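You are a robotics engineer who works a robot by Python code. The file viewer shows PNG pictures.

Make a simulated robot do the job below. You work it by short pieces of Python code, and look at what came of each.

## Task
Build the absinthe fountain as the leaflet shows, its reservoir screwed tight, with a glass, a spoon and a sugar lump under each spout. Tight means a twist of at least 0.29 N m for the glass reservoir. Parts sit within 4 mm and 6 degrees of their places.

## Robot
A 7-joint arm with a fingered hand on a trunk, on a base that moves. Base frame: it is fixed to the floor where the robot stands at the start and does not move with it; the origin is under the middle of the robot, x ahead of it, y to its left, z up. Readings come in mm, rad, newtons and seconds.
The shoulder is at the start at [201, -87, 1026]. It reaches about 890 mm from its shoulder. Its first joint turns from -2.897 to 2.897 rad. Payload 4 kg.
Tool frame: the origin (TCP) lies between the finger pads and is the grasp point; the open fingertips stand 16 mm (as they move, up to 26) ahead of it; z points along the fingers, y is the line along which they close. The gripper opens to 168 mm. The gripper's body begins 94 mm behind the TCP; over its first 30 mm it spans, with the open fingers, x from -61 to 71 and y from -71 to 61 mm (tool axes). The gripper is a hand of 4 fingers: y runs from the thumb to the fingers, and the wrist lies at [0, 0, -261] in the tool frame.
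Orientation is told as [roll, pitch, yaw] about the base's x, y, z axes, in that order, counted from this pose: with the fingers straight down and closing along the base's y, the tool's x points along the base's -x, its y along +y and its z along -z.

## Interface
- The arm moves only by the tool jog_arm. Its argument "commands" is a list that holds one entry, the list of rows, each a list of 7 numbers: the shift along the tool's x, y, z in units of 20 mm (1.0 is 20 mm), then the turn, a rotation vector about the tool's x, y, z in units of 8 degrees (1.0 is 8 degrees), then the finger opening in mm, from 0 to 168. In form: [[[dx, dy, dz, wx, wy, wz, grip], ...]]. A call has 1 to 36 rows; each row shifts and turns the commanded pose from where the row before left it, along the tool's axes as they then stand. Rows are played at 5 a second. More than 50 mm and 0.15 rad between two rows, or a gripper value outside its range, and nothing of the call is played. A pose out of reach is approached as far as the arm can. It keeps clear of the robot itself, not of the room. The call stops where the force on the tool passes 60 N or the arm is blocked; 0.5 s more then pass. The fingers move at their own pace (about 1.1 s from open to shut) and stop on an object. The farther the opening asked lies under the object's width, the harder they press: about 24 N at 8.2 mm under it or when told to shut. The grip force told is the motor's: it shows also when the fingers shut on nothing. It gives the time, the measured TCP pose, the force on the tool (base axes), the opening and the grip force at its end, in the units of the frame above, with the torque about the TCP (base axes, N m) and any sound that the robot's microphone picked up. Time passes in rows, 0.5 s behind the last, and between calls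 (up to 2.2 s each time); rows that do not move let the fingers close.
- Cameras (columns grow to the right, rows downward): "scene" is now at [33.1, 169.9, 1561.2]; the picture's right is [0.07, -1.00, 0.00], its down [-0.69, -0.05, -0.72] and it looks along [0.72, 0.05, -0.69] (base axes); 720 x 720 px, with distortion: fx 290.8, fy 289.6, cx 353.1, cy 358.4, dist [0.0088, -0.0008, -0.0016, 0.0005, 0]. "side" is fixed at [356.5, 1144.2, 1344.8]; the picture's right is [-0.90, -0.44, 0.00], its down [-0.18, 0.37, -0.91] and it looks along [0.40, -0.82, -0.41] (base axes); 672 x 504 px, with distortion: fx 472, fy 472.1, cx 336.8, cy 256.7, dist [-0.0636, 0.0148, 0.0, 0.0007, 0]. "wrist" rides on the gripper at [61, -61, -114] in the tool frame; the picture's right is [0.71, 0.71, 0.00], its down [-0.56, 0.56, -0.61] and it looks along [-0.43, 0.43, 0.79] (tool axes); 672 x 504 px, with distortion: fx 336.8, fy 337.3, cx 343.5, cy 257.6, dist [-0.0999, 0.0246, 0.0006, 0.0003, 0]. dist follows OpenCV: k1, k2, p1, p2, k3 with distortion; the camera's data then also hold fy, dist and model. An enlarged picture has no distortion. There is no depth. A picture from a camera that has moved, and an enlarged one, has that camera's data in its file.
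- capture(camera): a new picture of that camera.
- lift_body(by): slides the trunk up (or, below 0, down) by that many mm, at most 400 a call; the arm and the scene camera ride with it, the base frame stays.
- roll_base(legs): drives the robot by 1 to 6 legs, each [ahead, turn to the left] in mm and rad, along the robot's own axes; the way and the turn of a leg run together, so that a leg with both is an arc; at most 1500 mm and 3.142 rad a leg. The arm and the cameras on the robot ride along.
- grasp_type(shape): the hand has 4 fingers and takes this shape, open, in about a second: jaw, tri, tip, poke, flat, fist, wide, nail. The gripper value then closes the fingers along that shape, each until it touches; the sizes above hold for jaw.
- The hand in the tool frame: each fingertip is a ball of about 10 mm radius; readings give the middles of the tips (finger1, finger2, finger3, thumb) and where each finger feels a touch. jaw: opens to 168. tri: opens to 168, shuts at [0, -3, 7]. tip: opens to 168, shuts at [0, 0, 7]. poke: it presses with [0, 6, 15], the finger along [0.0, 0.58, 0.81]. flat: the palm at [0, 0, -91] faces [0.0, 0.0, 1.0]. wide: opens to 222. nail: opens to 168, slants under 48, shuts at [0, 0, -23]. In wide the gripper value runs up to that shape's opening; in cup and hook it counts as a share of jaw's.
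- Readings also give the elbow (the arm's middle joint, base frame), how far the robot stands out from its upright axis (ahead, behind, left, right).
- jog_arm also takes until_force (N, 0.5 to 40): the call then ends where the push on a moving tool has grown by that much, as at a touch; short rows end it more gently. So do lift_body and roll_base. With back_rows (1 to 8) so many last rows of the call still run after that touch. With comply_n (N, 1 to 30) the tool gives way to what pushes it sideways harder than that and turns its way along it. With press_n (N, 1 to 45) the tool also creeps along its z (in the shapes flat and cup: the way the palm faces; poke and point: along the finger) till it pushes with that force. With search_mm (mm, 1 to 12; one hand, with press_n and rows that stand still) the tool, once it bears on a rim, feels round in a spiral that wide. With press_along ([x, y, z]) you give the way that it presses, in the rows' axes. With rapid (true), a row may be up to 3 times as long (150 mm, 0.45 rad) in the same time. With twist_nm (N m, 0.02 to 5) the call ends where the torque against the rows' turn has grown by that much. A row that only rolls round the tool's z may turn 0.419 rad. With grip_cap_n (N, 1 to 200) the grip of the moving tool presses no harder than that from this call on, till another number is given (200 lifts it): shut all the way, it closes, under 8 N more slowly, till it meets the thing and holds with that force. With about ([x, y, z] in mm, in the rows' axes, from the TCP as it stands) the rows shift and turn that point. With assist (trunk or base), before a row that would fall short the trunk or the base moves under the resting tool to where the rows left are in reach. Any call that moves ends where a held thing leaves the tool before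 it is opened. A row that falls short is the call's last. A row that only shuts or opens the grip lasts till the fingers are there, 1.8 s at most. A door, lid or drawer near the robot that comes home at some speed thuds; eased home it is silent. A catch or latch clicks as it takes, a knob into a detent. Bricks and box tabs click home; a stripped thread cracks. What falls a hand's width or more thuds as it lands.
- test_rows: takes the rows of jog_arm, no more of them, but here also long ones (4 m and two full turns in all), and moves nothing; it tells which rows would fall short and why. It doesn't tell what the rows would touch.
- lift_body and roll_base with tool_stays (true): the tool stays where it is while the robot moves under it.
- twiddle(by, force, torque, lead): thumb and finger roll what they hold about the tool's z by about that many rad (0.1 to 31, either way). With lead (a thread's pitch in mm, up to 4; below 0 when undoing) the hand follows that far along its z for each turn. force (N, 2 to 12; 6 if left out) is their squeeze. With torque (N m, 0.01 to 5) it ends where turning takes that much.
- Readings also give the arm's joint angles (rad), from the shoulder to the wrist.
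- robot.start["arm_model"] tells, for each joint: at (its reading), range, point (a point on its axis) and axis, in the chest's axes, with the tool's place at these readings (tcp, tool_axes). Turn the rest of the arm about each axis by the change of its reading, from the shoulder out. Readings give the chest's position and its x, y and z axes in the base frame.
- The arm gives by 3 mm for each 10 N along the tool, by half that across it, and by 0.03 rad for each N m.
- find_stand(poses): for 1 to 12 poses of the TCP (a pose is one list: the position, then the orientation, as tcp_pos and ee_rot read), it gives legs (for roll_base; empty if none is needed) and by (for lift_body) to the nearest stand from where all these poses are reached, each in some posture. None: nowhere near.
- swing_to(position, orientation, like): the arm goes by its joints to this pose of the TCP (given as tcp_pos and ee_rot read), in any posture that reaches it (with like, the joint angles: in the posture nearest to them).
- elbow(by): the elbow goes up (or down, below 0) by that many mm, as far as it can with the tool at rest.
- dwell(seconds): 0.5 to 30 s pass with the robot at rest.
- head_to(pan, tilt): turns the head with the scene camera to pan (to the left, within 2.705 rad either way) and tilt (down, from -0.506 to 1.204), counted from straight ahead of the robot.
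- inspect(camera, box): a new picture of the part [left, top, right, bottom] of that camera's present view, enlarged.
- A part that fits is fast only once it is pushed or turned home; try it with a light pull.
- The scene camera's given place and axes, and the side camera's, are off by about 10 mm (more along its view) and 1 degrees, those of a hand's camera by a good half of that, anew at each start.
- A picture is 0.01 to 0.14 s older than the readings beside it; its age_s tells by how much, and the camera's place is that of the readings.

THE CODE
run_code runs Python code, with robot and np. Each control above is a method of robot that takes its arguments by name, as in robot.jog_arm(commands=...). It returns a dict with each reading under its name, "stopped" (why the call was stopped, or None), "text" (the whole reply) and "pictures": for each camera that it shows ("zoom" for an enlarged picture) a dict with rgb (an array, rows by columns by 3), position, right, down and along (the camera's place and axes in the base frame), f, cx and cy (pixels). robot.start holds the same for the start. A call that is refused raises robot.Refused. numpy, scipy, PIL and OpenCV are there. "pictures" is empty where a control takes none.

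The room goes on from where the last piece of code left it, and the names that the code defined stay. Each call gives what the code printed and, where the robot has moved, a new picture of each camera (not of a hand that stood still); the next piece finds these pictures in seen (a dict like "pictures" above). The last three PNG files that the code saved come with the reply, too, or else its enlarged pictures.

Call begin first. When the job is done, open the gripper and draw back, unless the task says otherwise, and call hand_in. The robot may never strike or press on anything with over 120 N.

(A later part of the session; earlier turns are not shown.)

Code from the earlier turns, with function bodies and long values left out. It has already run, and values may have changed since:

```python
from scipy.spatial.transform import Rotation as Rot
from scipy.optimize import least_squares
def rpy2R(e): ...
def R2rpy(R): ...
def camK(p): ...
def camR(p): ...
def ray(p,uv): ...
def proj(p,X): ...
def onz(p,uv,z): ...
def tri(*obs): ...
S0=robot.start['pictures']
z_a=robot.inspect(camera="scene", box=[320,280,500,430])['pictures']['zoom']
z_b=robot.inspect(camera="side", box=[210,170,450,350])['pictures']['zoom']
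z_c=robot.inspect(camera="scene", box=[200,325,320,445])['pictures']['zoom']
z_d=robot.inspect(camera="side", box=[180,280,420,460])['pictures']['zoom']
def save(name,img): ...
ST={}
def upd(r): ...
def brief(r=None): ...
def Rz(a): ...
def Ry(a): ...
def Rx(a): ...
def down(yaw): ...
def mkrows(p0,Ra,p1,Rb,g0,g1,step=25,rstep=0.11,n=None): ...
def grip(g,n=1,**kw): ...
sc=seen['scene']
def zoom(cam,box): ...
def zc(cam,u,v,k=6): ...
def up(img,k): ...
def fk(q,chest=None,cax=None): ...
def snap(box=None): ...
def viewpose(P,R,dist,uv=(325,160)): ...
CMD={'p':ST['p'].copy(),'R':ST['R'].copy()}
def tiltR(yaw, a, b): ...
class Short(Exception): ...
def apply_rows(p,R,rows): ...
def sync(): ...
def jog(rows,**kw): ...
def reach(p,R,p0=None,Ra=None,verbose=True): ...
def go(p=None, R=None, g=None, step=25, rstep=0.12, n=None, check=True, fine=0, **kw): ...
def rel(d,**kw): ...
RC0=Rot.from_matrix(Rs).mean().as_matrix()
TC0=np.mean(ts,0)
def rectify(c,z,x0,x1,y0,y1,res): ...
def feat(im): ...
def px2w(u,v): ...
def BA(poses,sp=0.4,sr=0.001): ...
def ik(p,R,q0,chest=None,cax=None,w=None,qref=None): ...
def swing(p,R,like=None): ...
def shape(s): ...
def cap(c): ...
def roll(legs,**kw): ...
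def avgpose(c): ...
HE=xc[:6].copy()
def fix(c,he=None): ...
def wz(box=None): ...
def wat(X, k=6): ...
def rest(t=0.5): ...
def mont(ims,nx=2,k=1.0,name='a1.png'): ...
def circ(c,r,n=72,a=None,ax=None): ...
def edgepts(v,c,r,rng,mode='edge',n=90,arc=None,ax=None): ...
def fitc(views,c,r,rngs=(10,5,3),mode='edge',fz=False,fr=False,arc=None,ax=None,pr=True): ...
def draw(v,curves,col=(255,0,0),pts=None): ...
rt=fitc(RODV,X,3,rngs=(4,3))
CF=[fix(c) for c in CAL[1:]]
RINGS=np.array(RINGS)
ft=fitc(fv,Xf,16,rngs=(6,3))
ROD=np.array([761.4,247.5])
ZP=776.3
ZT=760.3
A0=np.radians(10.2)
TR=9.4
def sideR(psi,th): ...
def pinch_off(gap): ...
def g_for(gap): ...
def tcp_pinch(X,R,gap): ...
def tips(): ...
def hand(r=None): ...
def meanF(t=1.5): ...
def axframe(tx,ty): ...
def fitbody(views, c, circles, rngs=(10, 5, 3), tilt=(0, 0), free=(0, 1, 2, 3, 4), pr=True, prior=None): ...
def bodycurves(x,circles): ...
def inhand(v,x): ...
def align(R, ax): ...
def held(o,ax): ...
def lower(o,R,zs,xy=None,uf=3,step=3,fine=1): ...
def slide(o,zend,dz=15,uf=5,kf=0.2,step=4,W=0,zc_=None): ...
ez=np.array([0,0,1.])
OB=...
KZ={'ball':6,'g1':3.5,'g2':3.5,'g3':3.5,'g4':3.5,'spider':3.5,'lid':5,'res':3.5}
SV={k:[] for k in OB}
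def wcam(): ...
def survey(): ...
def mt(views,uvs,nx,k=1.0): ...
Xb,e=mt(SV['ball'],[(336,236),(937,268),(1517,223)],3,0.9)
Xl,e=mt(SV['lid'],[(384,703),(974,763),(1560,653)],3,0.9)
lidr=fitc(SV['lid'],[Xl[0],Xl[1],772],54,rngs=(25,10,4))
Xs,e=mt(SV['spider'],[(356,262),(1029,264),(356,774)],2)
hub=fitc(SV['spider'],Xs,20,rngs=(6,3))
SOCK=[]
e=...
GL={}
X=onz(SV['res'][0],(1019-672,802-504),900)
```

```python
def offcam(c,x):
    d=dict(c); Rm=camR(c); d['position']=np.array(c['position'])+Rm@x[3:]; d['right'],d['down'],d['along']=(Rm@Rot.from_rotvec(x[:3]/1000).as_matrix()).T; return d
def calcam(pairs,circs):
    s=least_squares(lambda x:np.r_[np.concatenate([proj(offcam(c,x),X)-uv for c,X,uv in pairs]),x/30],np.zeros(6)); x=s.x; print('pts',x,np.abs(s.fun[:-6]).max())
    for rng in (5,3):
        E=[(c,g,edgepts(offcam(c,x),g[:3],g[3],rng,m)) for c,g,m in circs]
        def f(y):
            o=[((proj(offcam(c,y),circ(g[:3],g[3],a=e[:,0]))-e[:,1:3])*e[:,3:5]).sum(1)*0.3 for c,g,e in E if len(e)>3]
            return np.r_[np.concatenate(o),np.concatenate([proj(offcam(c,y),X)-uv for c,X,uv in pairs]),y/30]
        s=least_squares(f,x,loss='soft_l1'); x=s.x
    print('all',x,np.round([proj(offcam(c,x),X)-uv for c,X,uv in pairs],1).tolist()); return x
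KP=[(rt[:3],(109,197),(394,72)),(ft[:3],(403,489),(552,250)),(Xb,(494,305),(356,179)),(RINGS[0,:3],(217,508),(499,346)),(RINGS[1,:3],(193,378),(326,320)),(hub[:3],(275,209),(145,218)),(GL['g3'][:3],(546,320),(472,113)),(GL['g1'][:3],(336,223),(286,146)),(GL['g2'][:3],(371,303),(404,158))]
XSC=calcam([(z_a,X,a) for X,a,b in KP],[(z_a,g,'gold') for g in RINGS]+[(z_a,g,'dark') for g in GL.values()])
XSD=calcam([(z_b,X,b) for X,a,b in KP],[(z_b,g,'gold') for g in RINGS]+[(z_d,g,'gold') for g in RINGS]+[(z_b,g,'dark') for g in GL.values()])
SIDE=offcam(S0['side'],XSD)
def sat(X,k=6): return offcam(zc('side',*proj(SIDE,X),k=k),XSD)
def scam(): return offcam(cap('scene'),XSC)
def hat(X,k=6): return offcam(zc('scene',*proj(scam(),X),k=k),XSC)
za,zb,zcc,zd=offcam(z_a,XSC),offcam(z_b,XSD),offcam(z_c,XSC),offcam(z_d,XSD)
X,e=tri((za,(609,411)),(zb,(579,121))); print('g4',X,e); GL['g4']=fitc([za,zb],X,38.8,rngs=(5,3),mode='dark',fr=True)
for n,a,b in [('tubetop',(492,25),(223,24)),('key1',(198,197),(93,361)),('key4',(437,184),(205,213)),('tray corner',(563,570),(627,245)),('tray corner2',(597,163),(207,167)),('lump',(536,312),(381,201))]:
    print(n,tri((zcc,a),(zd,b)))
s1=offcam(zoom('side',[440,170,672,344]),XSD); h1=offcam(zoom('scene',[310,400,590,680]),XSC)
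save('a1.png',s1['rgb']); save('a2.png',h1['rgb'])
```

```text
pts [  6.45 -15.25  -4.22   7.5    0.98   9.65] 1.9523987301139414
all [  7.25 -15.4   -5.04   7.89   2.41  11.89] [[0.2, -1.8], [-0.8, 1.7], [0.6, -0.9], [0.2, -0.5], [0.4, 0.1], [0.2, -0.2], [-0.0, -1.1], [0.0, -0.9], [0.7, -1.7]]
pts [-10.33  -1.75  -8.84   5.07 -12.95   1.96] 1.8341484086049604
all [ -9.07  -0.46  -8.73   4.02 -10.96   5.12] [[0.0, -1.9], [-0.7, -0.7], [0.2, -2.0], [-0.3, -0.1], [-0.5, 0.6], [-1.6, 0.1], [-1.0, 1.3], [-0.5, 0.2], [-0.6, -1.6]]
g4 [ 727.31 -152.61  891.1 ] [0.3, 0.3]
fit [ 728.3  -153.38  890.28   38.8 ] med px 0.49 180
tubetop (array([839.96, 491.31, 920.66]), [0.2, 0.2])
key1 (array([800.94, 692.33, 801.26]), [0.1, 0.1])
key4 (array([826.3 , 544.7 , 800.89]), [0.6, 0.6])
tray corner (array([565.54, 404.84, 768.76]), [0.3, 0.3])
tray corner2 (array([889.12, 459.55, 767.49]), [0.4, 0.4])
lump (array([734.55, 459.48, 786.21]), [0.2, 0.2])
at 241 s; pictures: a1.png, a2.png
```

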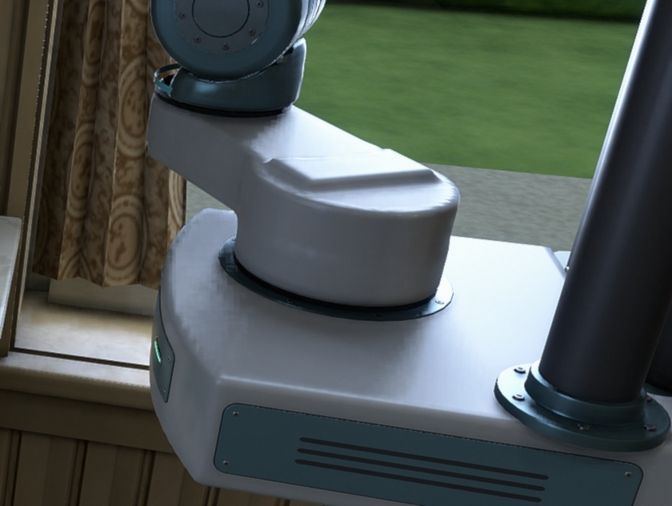

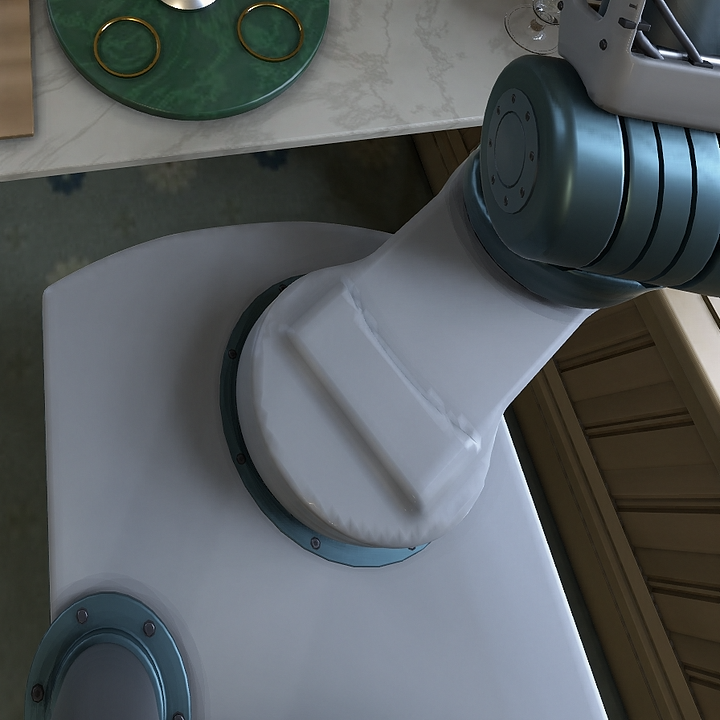

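```python
def torob(X):
    x,y,h=ST['robot x, y, heading']; return Rz(-h)@(np.array(X)-[x,y,0])
def totab(X): return Rz(-A0)@(np.array(X)-[*ROD,0])
def fromtab(X): return Rz(A0)@np.array(X,float)+[*ROD,0]
X,e=tri((s1,(220,382)),(h1,(46,292))); print('platform corner',X,e,torob(X))
print('apex',torob(onz(h1,(300,222),X[2])))
o,v=ray(s1,(203,484)); t=np.dot(X[:2]-o[:2],v[:2])/np.dot(v[:2],v[:2]); print('underside',o+t*v)
for uv in [(0,178),(470,117)]: print('table front',totab(onz(h1,uv,ZT)))
sc0=offcam(S0['scene'],XSC)
print('corner FR',totab(onz(sc0,(503,413),ZT)),'FL',totab(onz(sc0,(195,436),ZT)),'BR',totab(onz(za,(494,170),ZT)))
# wall corner: foot of the dado rail in two views
scn=scam(); 
print('room corner',totab(tri((scn,(547,150)),(SIDE,(254,80)),(sc0,(480,193)))[0]),tri((scn,(547,150)),(SIDE,(254,80)),(sc0,(480,193)))[1])
print('room corner low',totab(tri((scn,(533,197)),(SIDE,(257,125)),(sc0,(470,231)))[0]))
print('robot',totab([*ST['robot x, y, heading'][:2],0]))
for k,X in [('ball',Xb),('lid',Xl),('hub',hub[:3]),('res',[1086,271,900])]+[(k,g[:3]) for k,g in GL.items()]: print(k,totab(X))
for n,a,b in [('leaf TL',(218,257),(42,279)),('leaf TR',(351,251),(197,200))]:
    print(n,totab(tri((offcam(sc,XSC),a),(SIDE,b))[0]))
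print('leaf BR',totab(onz(CF[12],(106,287),ZT+5)))
```

```text
platform corner [387.04 356.72 939.84] [1.3, 1.3] [146.45 190.19 939.84]
apex [177.86  -2.93 939.84]
underside [384.04 356.62 863.76]
table front [-202.67  226.37  760.3 ]
table front [-196.08 -274.64  760.3 ]
corner FR [-195.86 -492.09  760.3 ] FL [-190.32  493.7   760.3 ] BR [ 429.85 -493.26  760.3 ]
room corner [ 475.95 -544.29 1242.14] [5.6, 5.2, 3.5]
room corner low [ 480.52 -557.74 1101.45]
robot [-499.9   -12.98    0.  ]
ball [ 142.48 -394.04  795.86]
lid [ 258.09 -384.92  801.55]
hub [ 318.11 -201.85  802.1 ]
res [323.63 -34.35 900.  ]
g1 [ 168.79 -227.12  889.76]
g2 [  47.98 -232.53  890.55]
g3 [   9.95 -377.04  890.53]
g4 [-103.57 -388.69  890.28]
leaf TL [ 363.59  469.47 1024.53]
leaf TR [ 348.64   49.08 1022.08]
leaf BR [195.29  59.7  765.3 ]
at 241 s; pictures: none, as the robot has not moved
```

```python
def handsph(g,shape_='jaw'):
    S=[]
    for i,(cx,cy) in enumerate([(1,0),(0,1),(-1,0),(0,-1)]):
        gi=g[i] if np.ndim(g) else g
        rho,z=gi/2+TR,7.
        if shape_=='tip' and i in(0,2): rho,z=124,-12.5
        b=np.array([47,-94.]); t=np.array([rho,z]); d=min(np.linalg.norm(t-b),110.9)
        al=np.arccos((60**2+d*d-51**2)/(120*d)); an=np.arctan2(*(t-b))+al; k=b+60*np.array([np.sin(an),np.cos(an)])
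        for s in (0,.25,.5,.75): P_=t+(k-t)*s; S.append((P_[0]*cx,P_[0]*cy,P_[1],11.0,'f%d'%i if s else 't%d'%i))
        for s in (0,.25,.5,.75,1): P_=k+(b-k)*s; S.append((P_[0]*cx,P_[0]*cy,P_[1],13.,'k%d'%i))
    for a in np.arange(12)*np.pi/6:
        S.append((42*np.cos(a),42*np.sin(a),-108,16,'palm')); S.append((36*np.cos(a),36*np.sin(a),-130,18,'palm'))
    S+= [(0,0,-112,22,'palm'),(0,0,-165,36,'wrist'),(0,0,-195,36,'wrist'),(0,0,-225,40,'wrist'),(0,0,-261,52,'j6')]
    for r_,z,rad in [(99,-124,25),(70,-135,14),(90,-155,10)]: S.append((r_*.7071,-r_*.7071,z,rad,'cam'))
    return np.array([s[:4] for s in S],float),[s[4] for s in S]
def armsph(q,chest=None,cax=None):
    _,_,Pt,_=fk(q,chest,cax); S=[];N=[]
    for a,b,r_,n in [(Pt[3],Pt[4],48,'fore'),(Pt[2],Pt[3],52,'upper'),(Pt[0]+[0,0,50],Pt[1]-[0,0,28],55,'link1')]:
        for s in np.linspace(0,1,7): S.append([*(a+(b-a)*s),r_]); N.append(n)
    for P_,r_,n in [(Pt[4],60,'j5'),(Pt[3],78,'elbow'),(Pt[2],80,'shoulder')]: S.append([*P_,r_]); N.append(n)
    return np.array(S),N
def sd_rev(c,prof):
    prof=np.array(prof,float)
    def f(X):
        r_=np.hypot(X[:,0]-c[0],X[:,1]-c[1]); Q=np.c_[r_,X[:,2]-c[2]]
        Pp=np.vstack([[0,prof[0,1]],prof,[0,prof[-1,1]]]); d=np.full(len(X),1e9)
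        for a,b in zip(Pp[:-1],Pp[1:]):
            t=np.clip((Q-a)@(b-a)/max((b-a)@(b-a),1e-9),0,1); d=np.minimum(d,np.linalg.norm(Q-a-t[:,None]*(b-a),axis=1))
        ins=(Q[:,1]>prof[0,1])&(Q[:,1]<prof[-1,1])&(r_<np.interp(Q[:,1],prof[:,1],prof[:,0]))
        return np.where(ins,-d,d)
    return f
def sd_cap(a,b,r_):
    a=np.array(a,float);b=np.array(b,float)
    def f(X):
        t=np.clip((X-a)@(b-a)/((b-a)@(b-a)),0,1); return np.linalg.norm(X-a-t[:,None]*(b-a),axis=1)-r_
    return f
def sd_tbox(lo,hi,Rb=np.eye(3),org=(0,0,0)):
    lo=np.array(lo,float);hi=np.array(hi,float)
    def f(X):
        T=((X-[*ROD,0])@Rz(A0)-org)@Rb; d=np.maximum(lo-T,T-hi); return np.linalg.norm(np.maximum(d,0),axis=1)+np.minimum(d.max(1),0)
    return f
def sd_union(fs): return lambda X: np.min([f(X) for f in fs],0)
GPROF=[(31,0),(31,3),(7,8),(7,28),(18,36),(19,52),(29,75),(36,100),(40,130)]
OBS_={}
OBS_['table']=sd_tbox([-197,-493,600],[430,2000,ZT]); OBS_['plate']=sd_rev([*ROD,ZT],[(171,0),(171,20)])
OBS_['wallB']=sd_tbox([452,-2000,0],[900,2000,3000]); OBS_['wallR']=sd_tbox([-3000,-900,0],[900,-522,3000])
OBS_['rod']=sd_rev([*ROD,ZP],[(46,0),(46,8),(17,30),(17,50),(6.01,50.1),(6,276)])
OBS_['leaflet']=sd_tbox([-3,45,0],[6,475,305],Ry(np.arctan2(157,259)),(195,0,764))
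OBS_['tray']=sd_tbox([-168,185,ZT],[166,480,ZT+8]); OBS_['tube']=sd_rev([840,491.3,768],[(14,0),(14,153)])
OBS_['coupes']=sd_tbox([-180,530,ZT],[420,1100,ZT+135])
for k,g in GL.items(): OBS_[k]=sd_rev([g[0],g[1],ZT],GPROF)
OBS_['lid']=sd_rev([1083.4,-85.7,ZT],[(58,0),(58,11),(6,28),(12,33),(12,52)])
OBS_['res']=sd_rev([1086,271,ZT],[(25,0),(25,20),(55,50),(56,145)])
def spider_sd(c,ztop,ang):
    fs=[sd_rev([c[0],c[1],ztop-22],[(21,0),(21,22)])]
    for i in range(4):
        d=np.array([np.cos(ang+i*np.pi/2),np.sin(ang+i*np.pi/2),0]); o=np.array([c[0],c[1],ztop-11])
        fs+=[sd_cap(o,o+d*108,5),sd_cap(o+d*115-ez*6,o+d*115-ez*27,4.5),sd_cap(o+d*85-ez*4,o+d*85+ez*4,12)]
    return sd_union(fs)
OBS_['spider']=spider_sd(hub,802,np.radians(-35.5))
def chest_for(b): return np.array([b[0],b[1],ST['chest position'][2]]),Rz(b[2]).T
def clear(p,R,g,q=None,skip=(),base=None,thr=25,shape_='jaw',extra=None):
    S,N=handsph(g,shape_); X=np.array(p)+S[:,:3]@R.T; rad=S[:,3]
    if q is not None:
        S2,N2=armsph(q,*(chest_for(base) if base is not None else (None,None))); X=np.vstack([X,S2[:,:3]]); rad=np.r_[rad,S2[:,3]]; N=N+N2
    if extra is not None:
        X=np.vstack([X,np.array(p)+extra[:,:3]@R.T]); rad=np.r_[rad,extra[:,3]]; N=N+['held']*len(extra)
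    out=[]
    for k,f in OBS_.items():
        if k in skip: continue
        d=f(X)-rad; i=np.argmin(d)
        if d[i]<thr: out.append((round(float(d[i]),1),k,N[i]))
    return sorted(out)
def pathclear(pts,g,skip=(),thr=25,base=None,q0=None,extra=None,ds=15,shape_='jaw'):
    q=np.array(ST['joint angles'] if q0 is None else q0); best={}; emax=0; cb=chest_for(base) if base is not None else (None,None)
    for (pa_,Ra),(pb_,Rb) in zip(pts[:-1],pts[1:]):
        pa_=np.array(pa_,float);pb_=np.array(pb_,float); rv=Rot.from_matrix(Ra.T@Rb).as_rotvec(); n=int(max(1,np.linalg.norm(pb_-pa_)/ds,np.linalg.norm(rv)/0.1))
        for s in np.linspace(0,1,n+1):
            p=pa_+(pb_-pa_)*s; R=Ra@Rot.from_rotvec(rv*s).as_matrix(); q,e=ik(p,R,q,*cb); emax=max(emax,e)
            for d,k,nm in clear(p,R,g,q,skip,base,thr,shape_,extra):
                if k not in best or d<best[k][0]: best[k]=(d,k,nm)
    print('clear',sorted(best.values()),'ikerr',round(emax,1),'qend',q); return q
roll([[60,0]])
R=down(-1.77); pB=np.array([971.4,-115.1,785.3])
pathclear([(CMD['p'],CMD['R']),(pB+[0,0,170],R),(pB,R)],60,thr=40)
grip(60); go(pB+[0,0,170],R); brief(); go(pB+[0,0,60],R,step=15,fine=2); rest(); brief()
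v=wat(Xb,3); print(clear(ST['p'],ST['R'],60,ST['joint angles'],thr=50))
mont([draw(v,[circ(Xb,11),circ(Xb-[0,0,18],21)],pts=tips()),sat(Xb+[0,0,60],4)])
```

```text
base [331.3, 157.8, 0.154]
clear [(7.0, 'table', 't0'), (14.3, 'lid', 't1'), (19.6, 'g3', 'k3'), (28.2, 'g2', 'cam'), (38.4, 'g1', 'cam')] ikerr 0.0 qend [ 1.09 -0.64  1.12  1.09  0.    0.93 -0.1 ]
t 246.5 tcp [ 972.2 -114.3  953.6] rot [-0.003, 0.004, -1.767] F [-1.3  0.6 -0.4] M [-0.01, 0.0, 0.04] w 59.4 gf 0.1 q [1.04, -0.58, 0.81, 1.04, -0.01, 1.29, -0.11] 
  err [-0.8  1.7  0. ] [0.002, 0.003, -0.002]
t 250.3 tcp [ 972.2 -116.4  845.5] rot [0.003, -0.001, -1.768] F [ 0.8  0.3 -0.1] M [-0.02, 0.03, 0.0] w 59.4 gf 0.0 q [1.08, -0.63, 0.98, 1.12, 0.0, 1.03, -0.1] 
[(20.2, 'g3', 'k3')]
at 250 s; pictures: scene, wrist, side, a1.png
```

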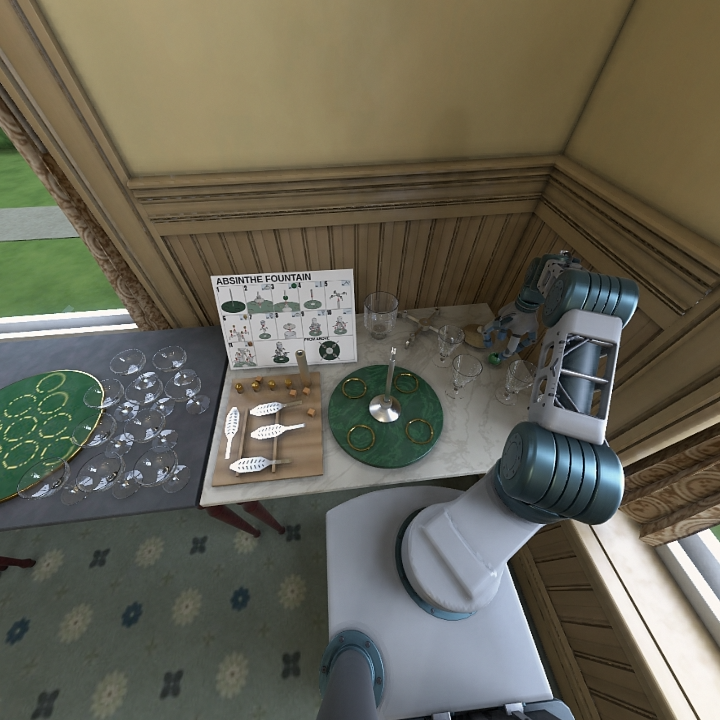

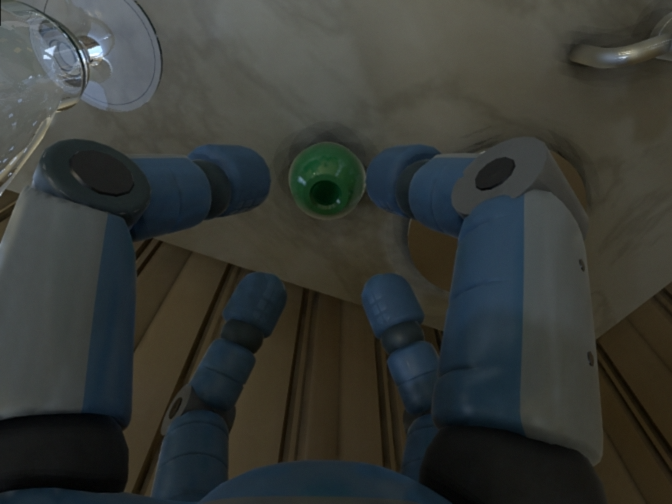

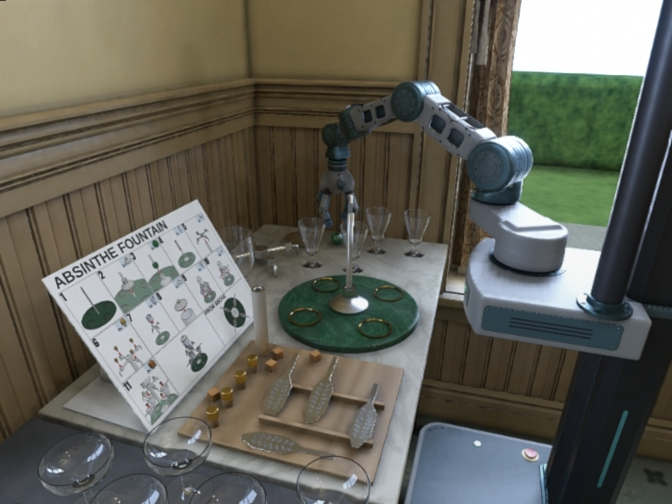

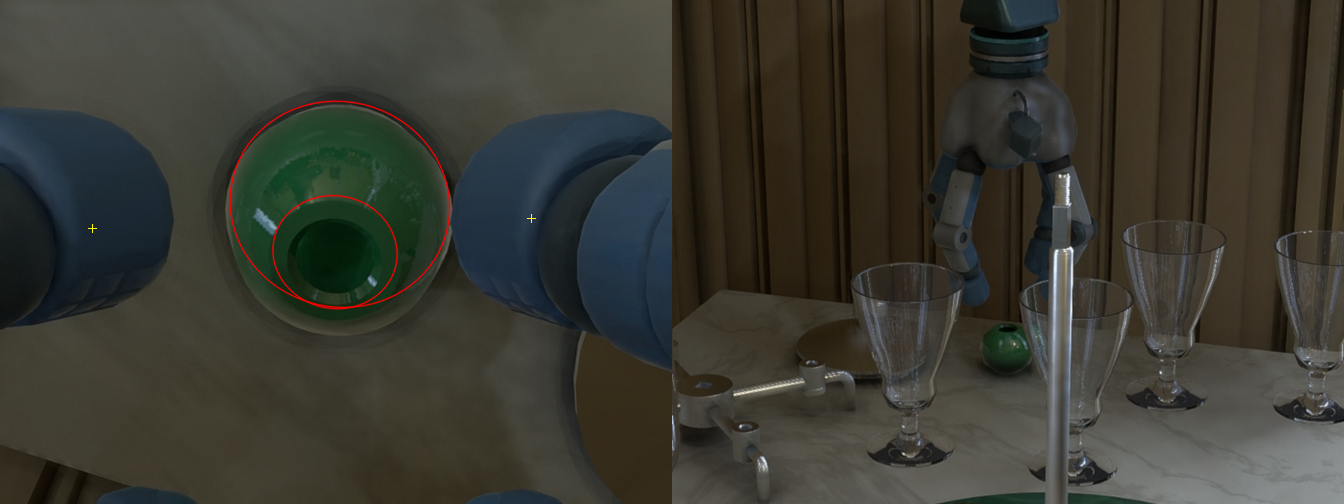

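```python
go(pB,R,step=8,until_force=4); go(pB,R,fine=2); brief()
r=grip(46,2); r=grip(38,3); hand(r)
rel([0,0,15],step=5); hand(); print(meanF())
v=wat(ST['p'],3); mont([v,sat(Xb+[0,0,60],4)])
```

```text
STOPPED stopped in row 8: the force on the tool changed by as much as was asked; the commanded pose now lies on the row's line, as far along as the tool got
  err [ 0.8  0.3 -0.7] [0.001, 0.003, -0.003]
t 255.2 tcp [ 970.6 -115.4  786. ] rot [0.003, 0.0, -1.767] F [ 0.   0.  -0.1] M [-0.01, 0.01, 0.01] w 59.1 gf 0.1 q [1.1, -0.64, 1.12, 1.1, -0.0, 0.92, -0.1] 
w 43.1 gf 14.4 tips [[26.8, 0.1, 5.1], [-0.1, 27.5, 4.7], [-28.1, -0.7, 5.0], [-0.3, -28.2, 5.2]] touch ['touch: [[21.1, -0.2, 7.0], [-0.3, 20.7, 6.8], [-22.0, 0.5, 7.4], [-0.3, -21.3, 7.2]]']
w 43.4 gf 15.9 tips [[26.8, 0.1, 5.1], [-0.1, 27.5, 4.7], [-28.1, -0.7, 5.0], [-0.3, -28.2, 5.2]] touch ['touch: [[20.4, 0.0, 6.5], [0.2, 21.4, 7.4], [-21.2, 0.4, 7.5], [-0.2, -21.4, 6.8]]']
(array([ 0. ,  0.3, -1.4]), array([ 0.  , -0.01,  0.02]))
at 260 s; pictures: scene, wrist, side, a1.png
```

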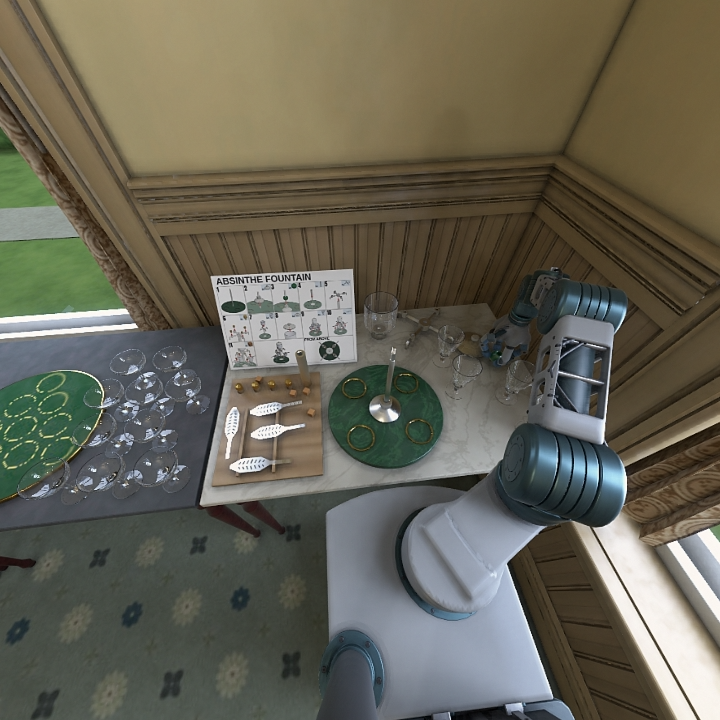

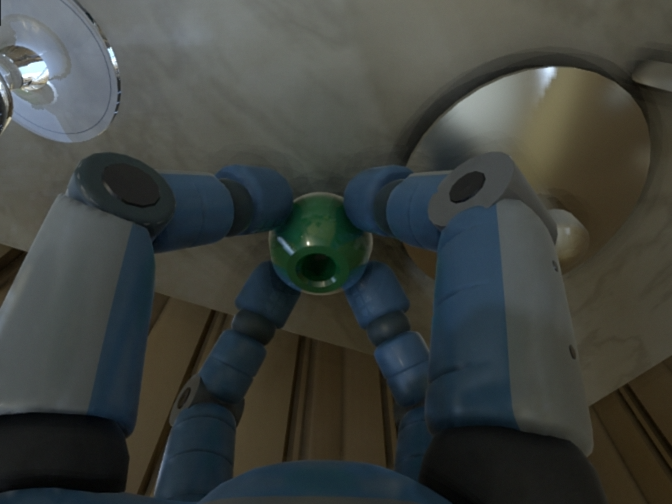

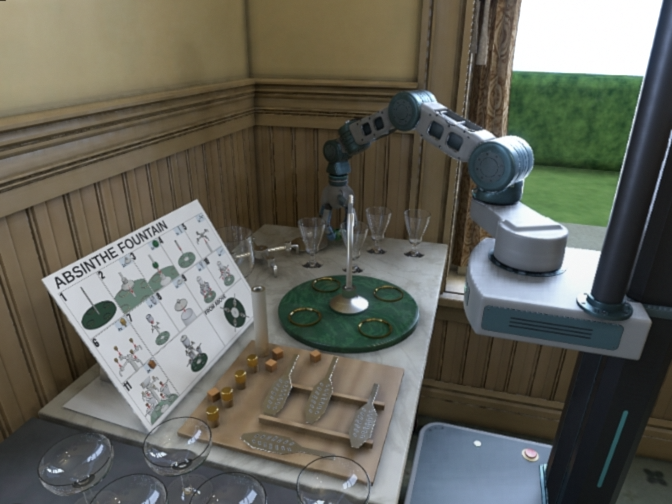

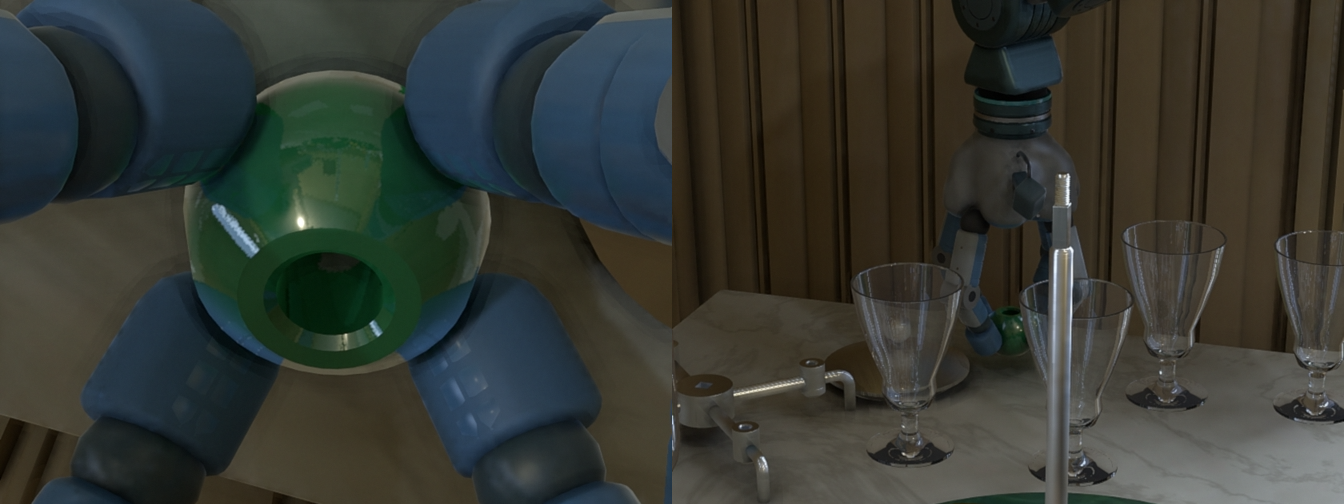

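```python
go(pB+[0,0,190],R,step=15); hand()
go([930,30,985],down(-0.9),step=20); brief()
roll([[-330,0]]); brief()
R=down(-0.785); pB2=np.array([700,0,785.3])
pathclear([(CMD['p'],CMD['R']),(pB2+[0,0,170],R),(pB2,R)],60,thr=40)
go(pB2+[0,0,170],R); go(pB2+[0,0,12],R,step=15); go(pB2+[0,0,12],R,fine=2)
r=rel([0,0,-16],step=1.2,until_force=2); brief(); print(meanF()); hand()
```

```text
w 42.8 gf 14.9 tips [[26.8, 0.1, 5.1], [-0.1, 27.5, 4.7], [-28.1, -0.7, 5.0], [-0.3, -28.2, 5.2]] touch ['touch: [[21.1, 0.0, 7.1], [-0.3, 20.8, 7.0], [-21.0, 0.2, 6.7], [0.4, -21.7, 7.3]]']
t 265.1 tcp [929.5  31.2 985.4] rot [0.0, 0.008, -0.905] F [ 0.4 -0.3 -1.3] M [-0.01, 0.03, 0.01] w 42.8 gf 14.3 q [1.15, -1.0, 0.55, 1.37, -0.02, 1.23, -0.65] 
base [10.6, 105.8, 0.144]
t 267.9 tcp [604.9 -25.2 985.2] rot [-0.005, 0.001, -0.913] F [-0.2  0.6 -0.9] M [-0.01, -0.01, 0.02] w 43.1 gf 15.8 q [1.15, -1.0, 0.55, 1.37, 0.0, 1.23, -0.66] 
clear [(7.0, 'table', 't0'), (34.5, 'plate', 'f1')] ikerr 0.0 qend [ 0.9  -0.75  1.15  1.01  0.    0.98 -0.79]
  err [ 2.7 -0.2 -0.9] [0.004, -0.004, 0.004]
  err [-0.6 -2.2  2.6] [0.005, -0.002, 0.006]
  err [ 1.5 -1.2 -0.1] [-0.005, -0.002, -0.003]
STOPPED stopped in row 14: the force on the tool changed by as much as was asked; the commanded pose now lies on the row's line, as far along as the tool got
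t 278.7 tcp [699.9  -0.7 785.1] rot [0.002, 0.005, -0.782] F [-0.6 -1.  -0.5] M [0.02, -0.01, 0.02] w 43.0 gf 14.5 q [0.9, -0.75, 1.16, 1.01, -0.01, 0.97, -0.79] STOP:stopped in row 14: the force on the tool changed by as much as was asked; the commanded pose now lies on the row's line, as far along as the tool got
(array([ 0.7, -0.1, -1.3]), array([-0.02, -0.02,  0.  ]))
w 43.0 gf 14.2 tips [[27.3, -0.5, 4.8], [-0.1, 27.5, 4.7], [-28.1, -0.7, 5.0], [-0.1, -27.9, 5.6]] touch ['touch: [[21.0, 0.5, 7.1], [0.2, 20.4, 6.7], [-20.7, -0.6, 7.3], [-0.4, -21.1, 7.0]]']
at 280 s; pictures: scene, wrist, side
```

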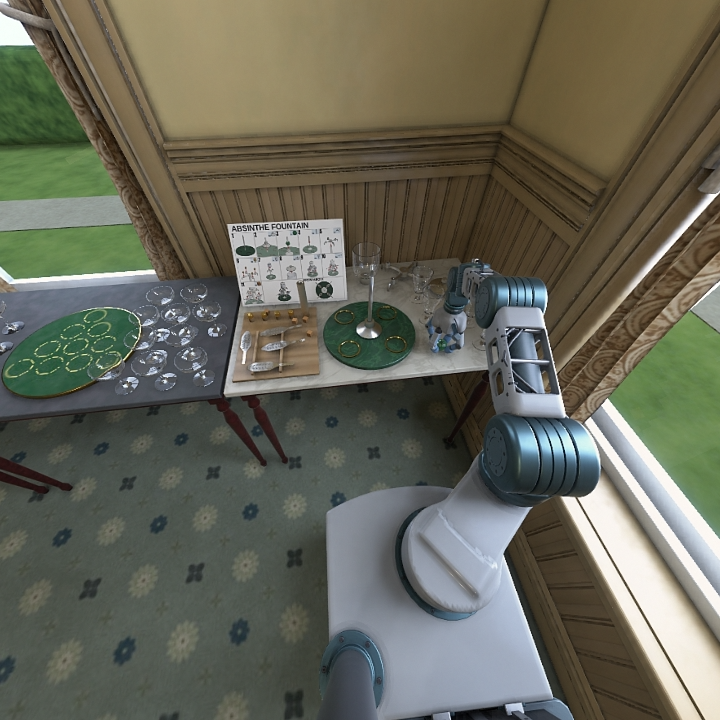

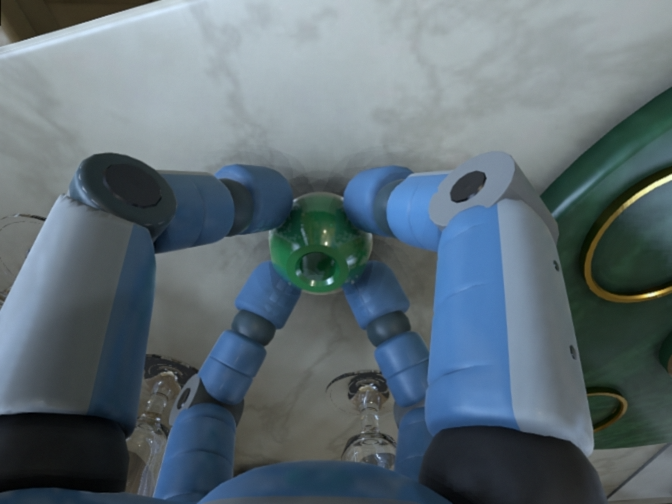

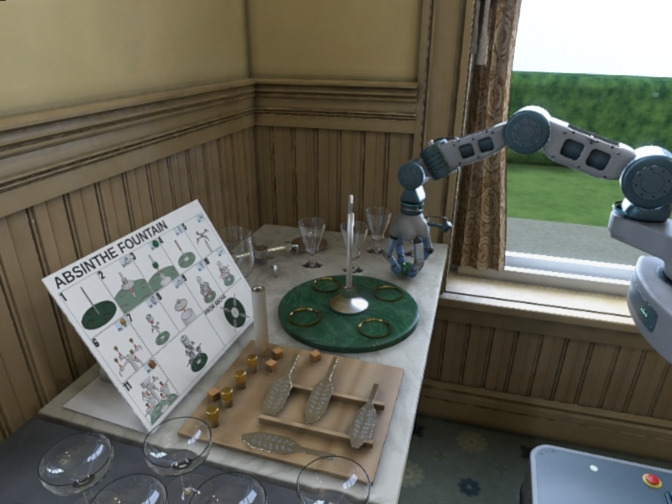

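```python
rel([0,0,-0.5]); grip(46,2); grip(64,2); rel([0,0,70],step=12); rest()
vb=wat([700,0,780],3.5)
b1=fitc([vb],[700,0,796.2],11.5,rngs=(14,6,3),fz=True)
R=sideR(0,np.radians(52))
for gap in (58,41):
    p=tcp_pinch([700,0,778.3],R,gap); print(gap,g_for(gap),clear(p,R,g_for(gap),thr=30))
mont([draw(vb,[circ(b1[:3],b1[3]),circ(b1[:3]-[0,0,18],22)]),sat([700,0,790],6)])
```

```text
err [ 1.8  0.  -1.9] [0.0, 0.0, 0.0]
  err [ 3.5 -0.8 -2.2] [0.0, 0.0, 0.0]
fit [699.05   0.12 796.2   10.26] med px 1.38 68
58 89.81160159025369 [(7.0, 'table', 't0')]
41 65.76997102991108 [(7.0, 'table', 't0')]
at 284 s; pictures: scene, wrist, side, a1.png
```

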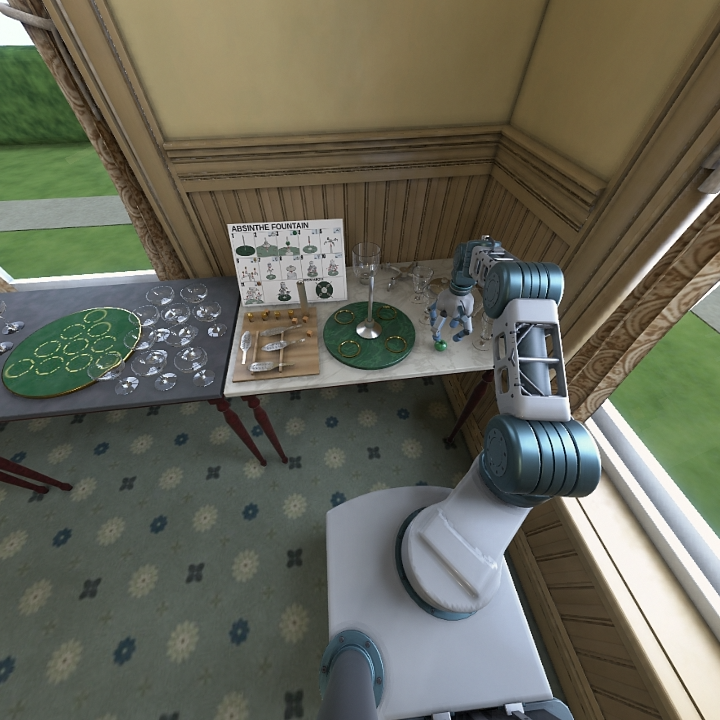

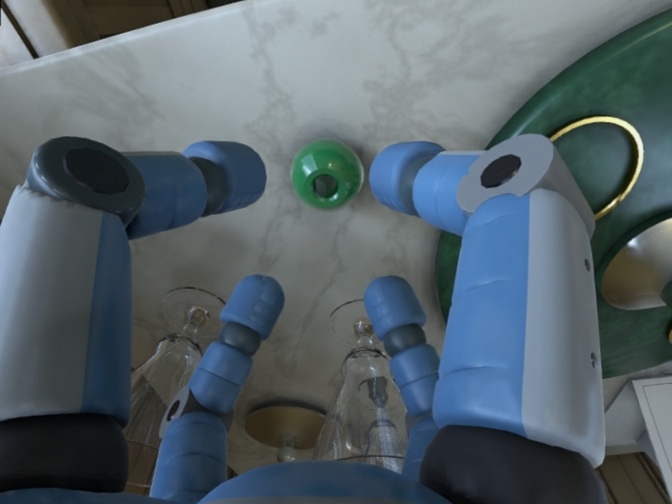

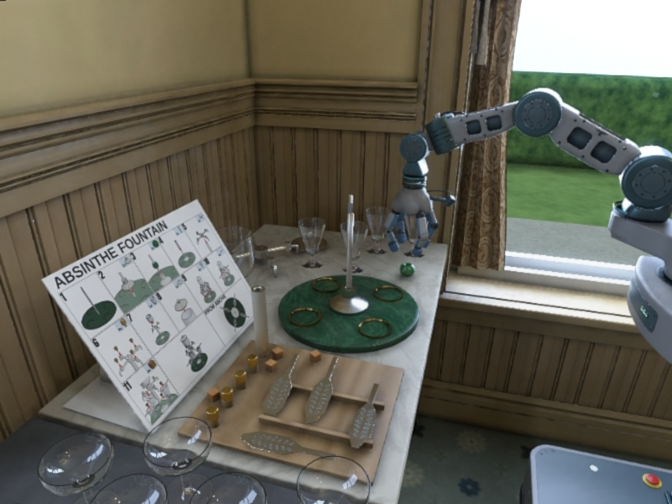

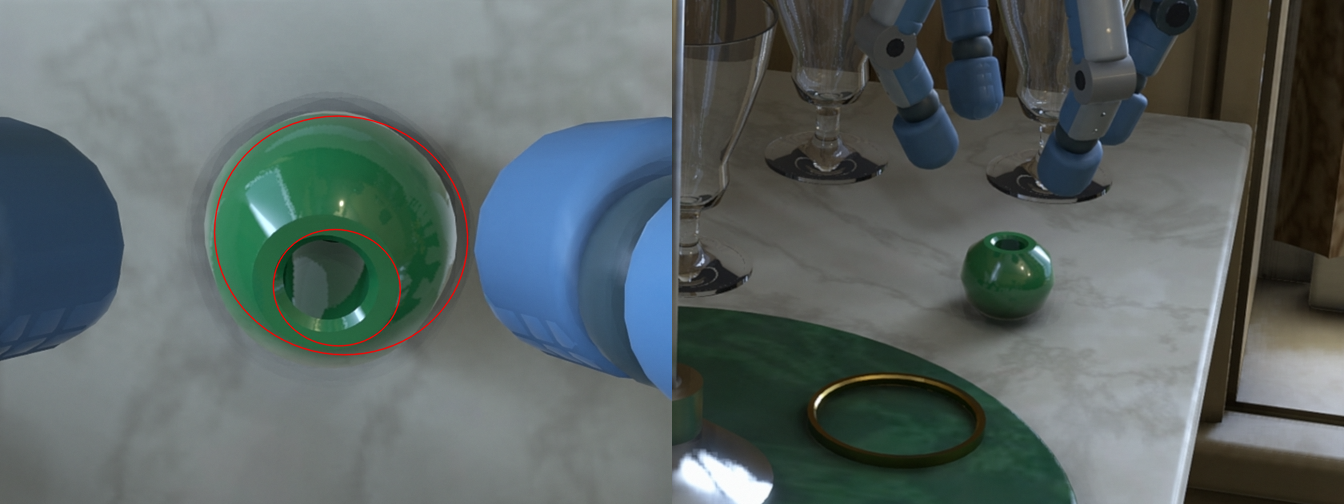

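```python
b0=onz(vb,(326,280),796.2); print(b0); b1=fitc([vb],b0,12,rngs=(3,2),fz=True)
R=sideR(0,np.radians(52)); XB=np.array([b1[0],b1[1],778.5])
p=tcp_pinch(XB,R,58)
pathclear([(CMD['p'],CMD['R']),(p+[0,0,70],R),(p,R)],90,thr=40)
go(p+[0,0,70],R,g=90); go(p+[0,0,10],R,step=12,fine=2); go(p,R,step=3,until_force=4); go(p,R,fine=2); rest(); brief(); print(tips())
v=wat(XB,2.5); s=sat(XB,6)
cv_=[circ(XB,22),circ(b1[:3],12)]
mont([draw(v,cv_,pts=tips())[::-1,::-1],draw(s,cv_,pts=tips())])
```

```text
[697.45  -1.52 796.2 ]
fit [698.24  -1.64 796.2   11.87] med px 0.14 90
clear [(7.1, 'table', 't3'), (37.9, 'plate', 't0')] ikerr 0.0 qend [ 1.45 -1.43  1.02  1.66  0.11 -0.44 -0.67]
  err [-1.73  0.46 -0.83] [0.001, 0.003, -0.0]
  err [1.17 1.16 1.17] [0.001, 0.003, -0.0]
t 292.6 tcp [715.2  -2.8 811.9] rot [0.738, -0.593, -1.02] F [0.1 0.  0.7] M [0.01, 0.0, -0.01] w 89.5 gf 0.0 q [1.42, -1.4, 0.97, 1.71, 0.1, -0.44, -0.66] 
[[696.88  34.86 778.2 ]
 [743.05  34.42 838.94]
 [743.6  -41.59 838.85]
 [696.54 -40.94 777.45]]
at 293 s; pictures: scene, wrist, side, a1.png
```

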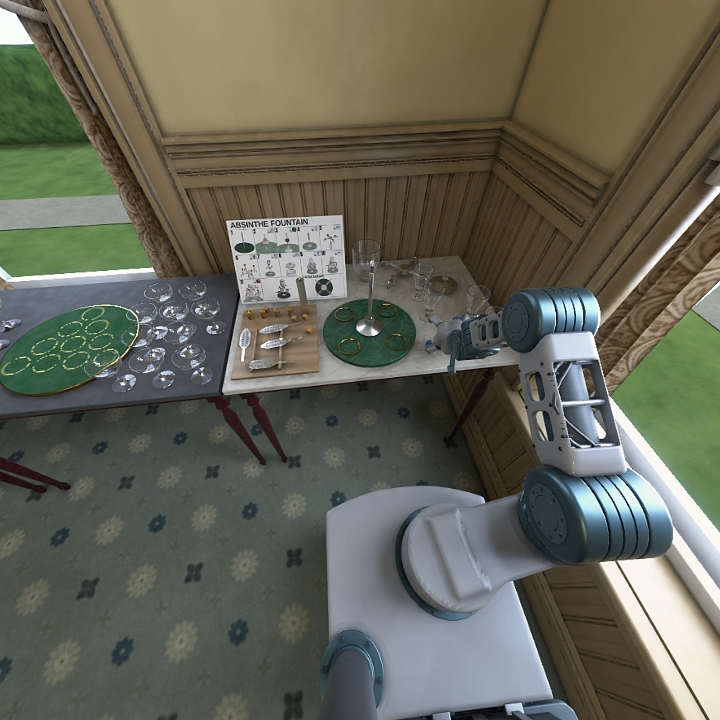

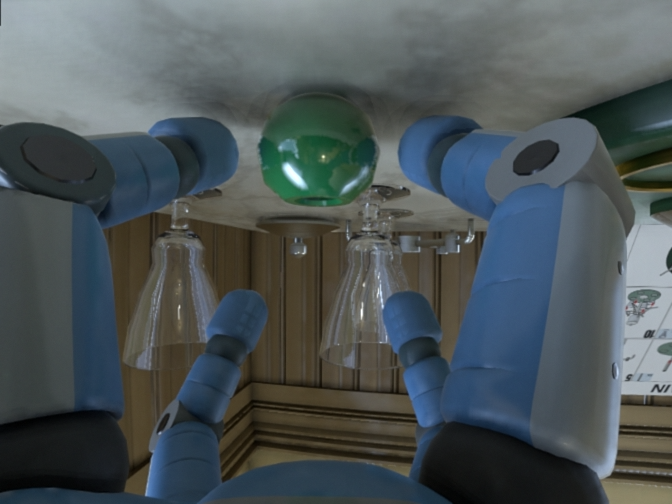

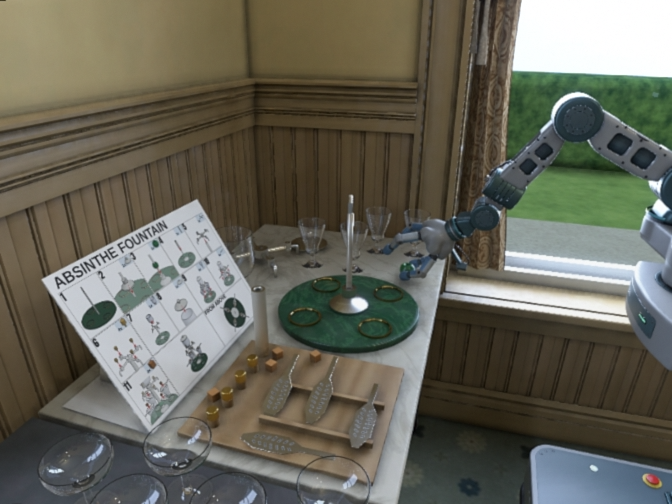

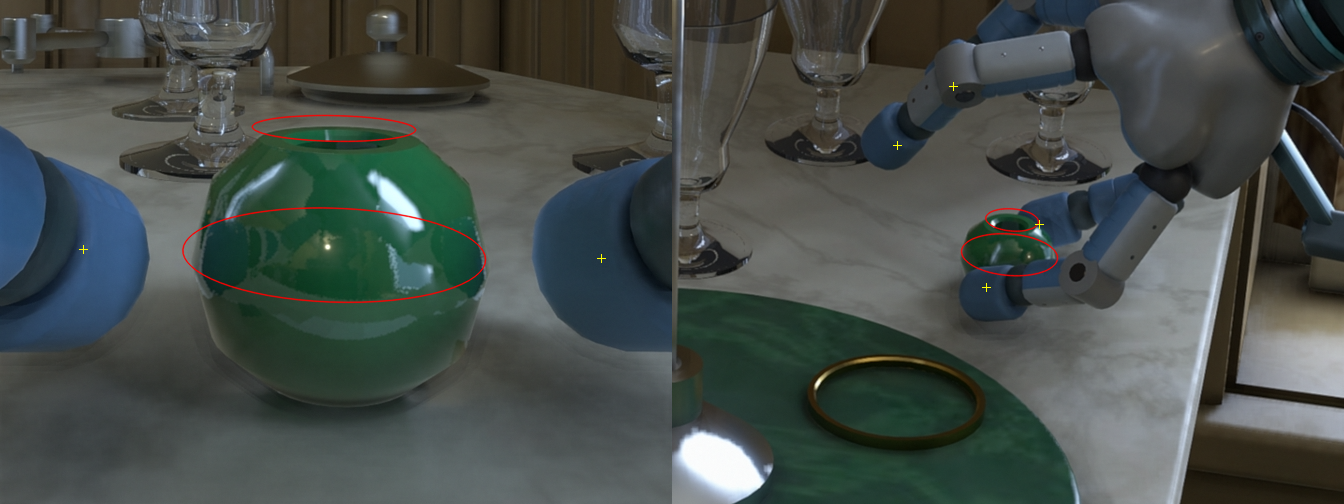

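```python
def pinch_to(gap0,gap1,n=3):
    # close from gap0 to gap1 while the pinch point stays
    d=-CMD['R']@(pinch_off(gap1)-pinch_off(gap0))
    return jog(mkrows(CMD['p'],CMD['R'],CMD['p']+d,CMD['R'],g_for(gap0),g_for(gap1),n=n)+[[0,0,0,0,0,0,g_for(gap1)]])
rel([1.0,0,-0.3],check=False)
pinch_to(58,46); print(tips()[[0,3]]); pinch_to(46,39); hand(); print(tips()[[0,3]])
grip(56,3); hand(); print(tips()[[0,3]])
rel([0,0,12],step=4); rest(1); hand(); brief()
v=wat(XB+[0,0,12],2.5); s=sat(XB,6)
mont([v['rgb'][::-1,::-1],s])
```

```text
err [ 1.34  0.45 -2.65] [0.002, 0.007, -0.001]
[[698.79  31.64 776.75]
 [699.48 -35.53 776.27]]
w 63.1 gf 2.5 tips [[41.1, 0.6, 6.1], [0.6, 35.4, 5.4], [-35.2, -0.2, 5.1], [0.5, -41.1, 6.7]] touch ['touch: [[38.1, -6.4, 5.9], -, -, [5.5, -35.9, 8.3]]']
[[699.64  29.27 779.22]
 [699.65 -28.93 778.28]]
w 60.8 gf 13.7 tips [[39.5, 0.1, 6.0], [-0.2, 27.5, 3.8], [-27.2, 0.5, 3.0], [0.5, -39.9, 6.6]] touch ['touch: [[36.4, -6.2, 5.8], -, -, [5.1, -36.1, 7.8]]']
[[699.79  27.82 779.46]
 [699.93 -28.04 778.45]]
w 59.9 gf 11.4 tips [[38.8, 0.0, 5.7], [-0.2, 23.9, 1.7], [-24.6, 0.0, 1.4], [0.3, -38.8, 5.7]] touch ['touch: [[36.0, -5.9, 5.9], -, -, [4.3, -35.1, 7.1]]']
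t 299.0 tcp [712.   -1.4 816.9] rot [0.737, -0.592, -1.018] F [ 0.   0.2 -0.7] M [0.01, 0.02, 0.02] w 59.9 gf 11.4 q [1.43, -1.41, 0.95, 1.73, 0.1, -0.45, -0.66]
at 299 s; pictures: scene, wrist, side, a1.png
```

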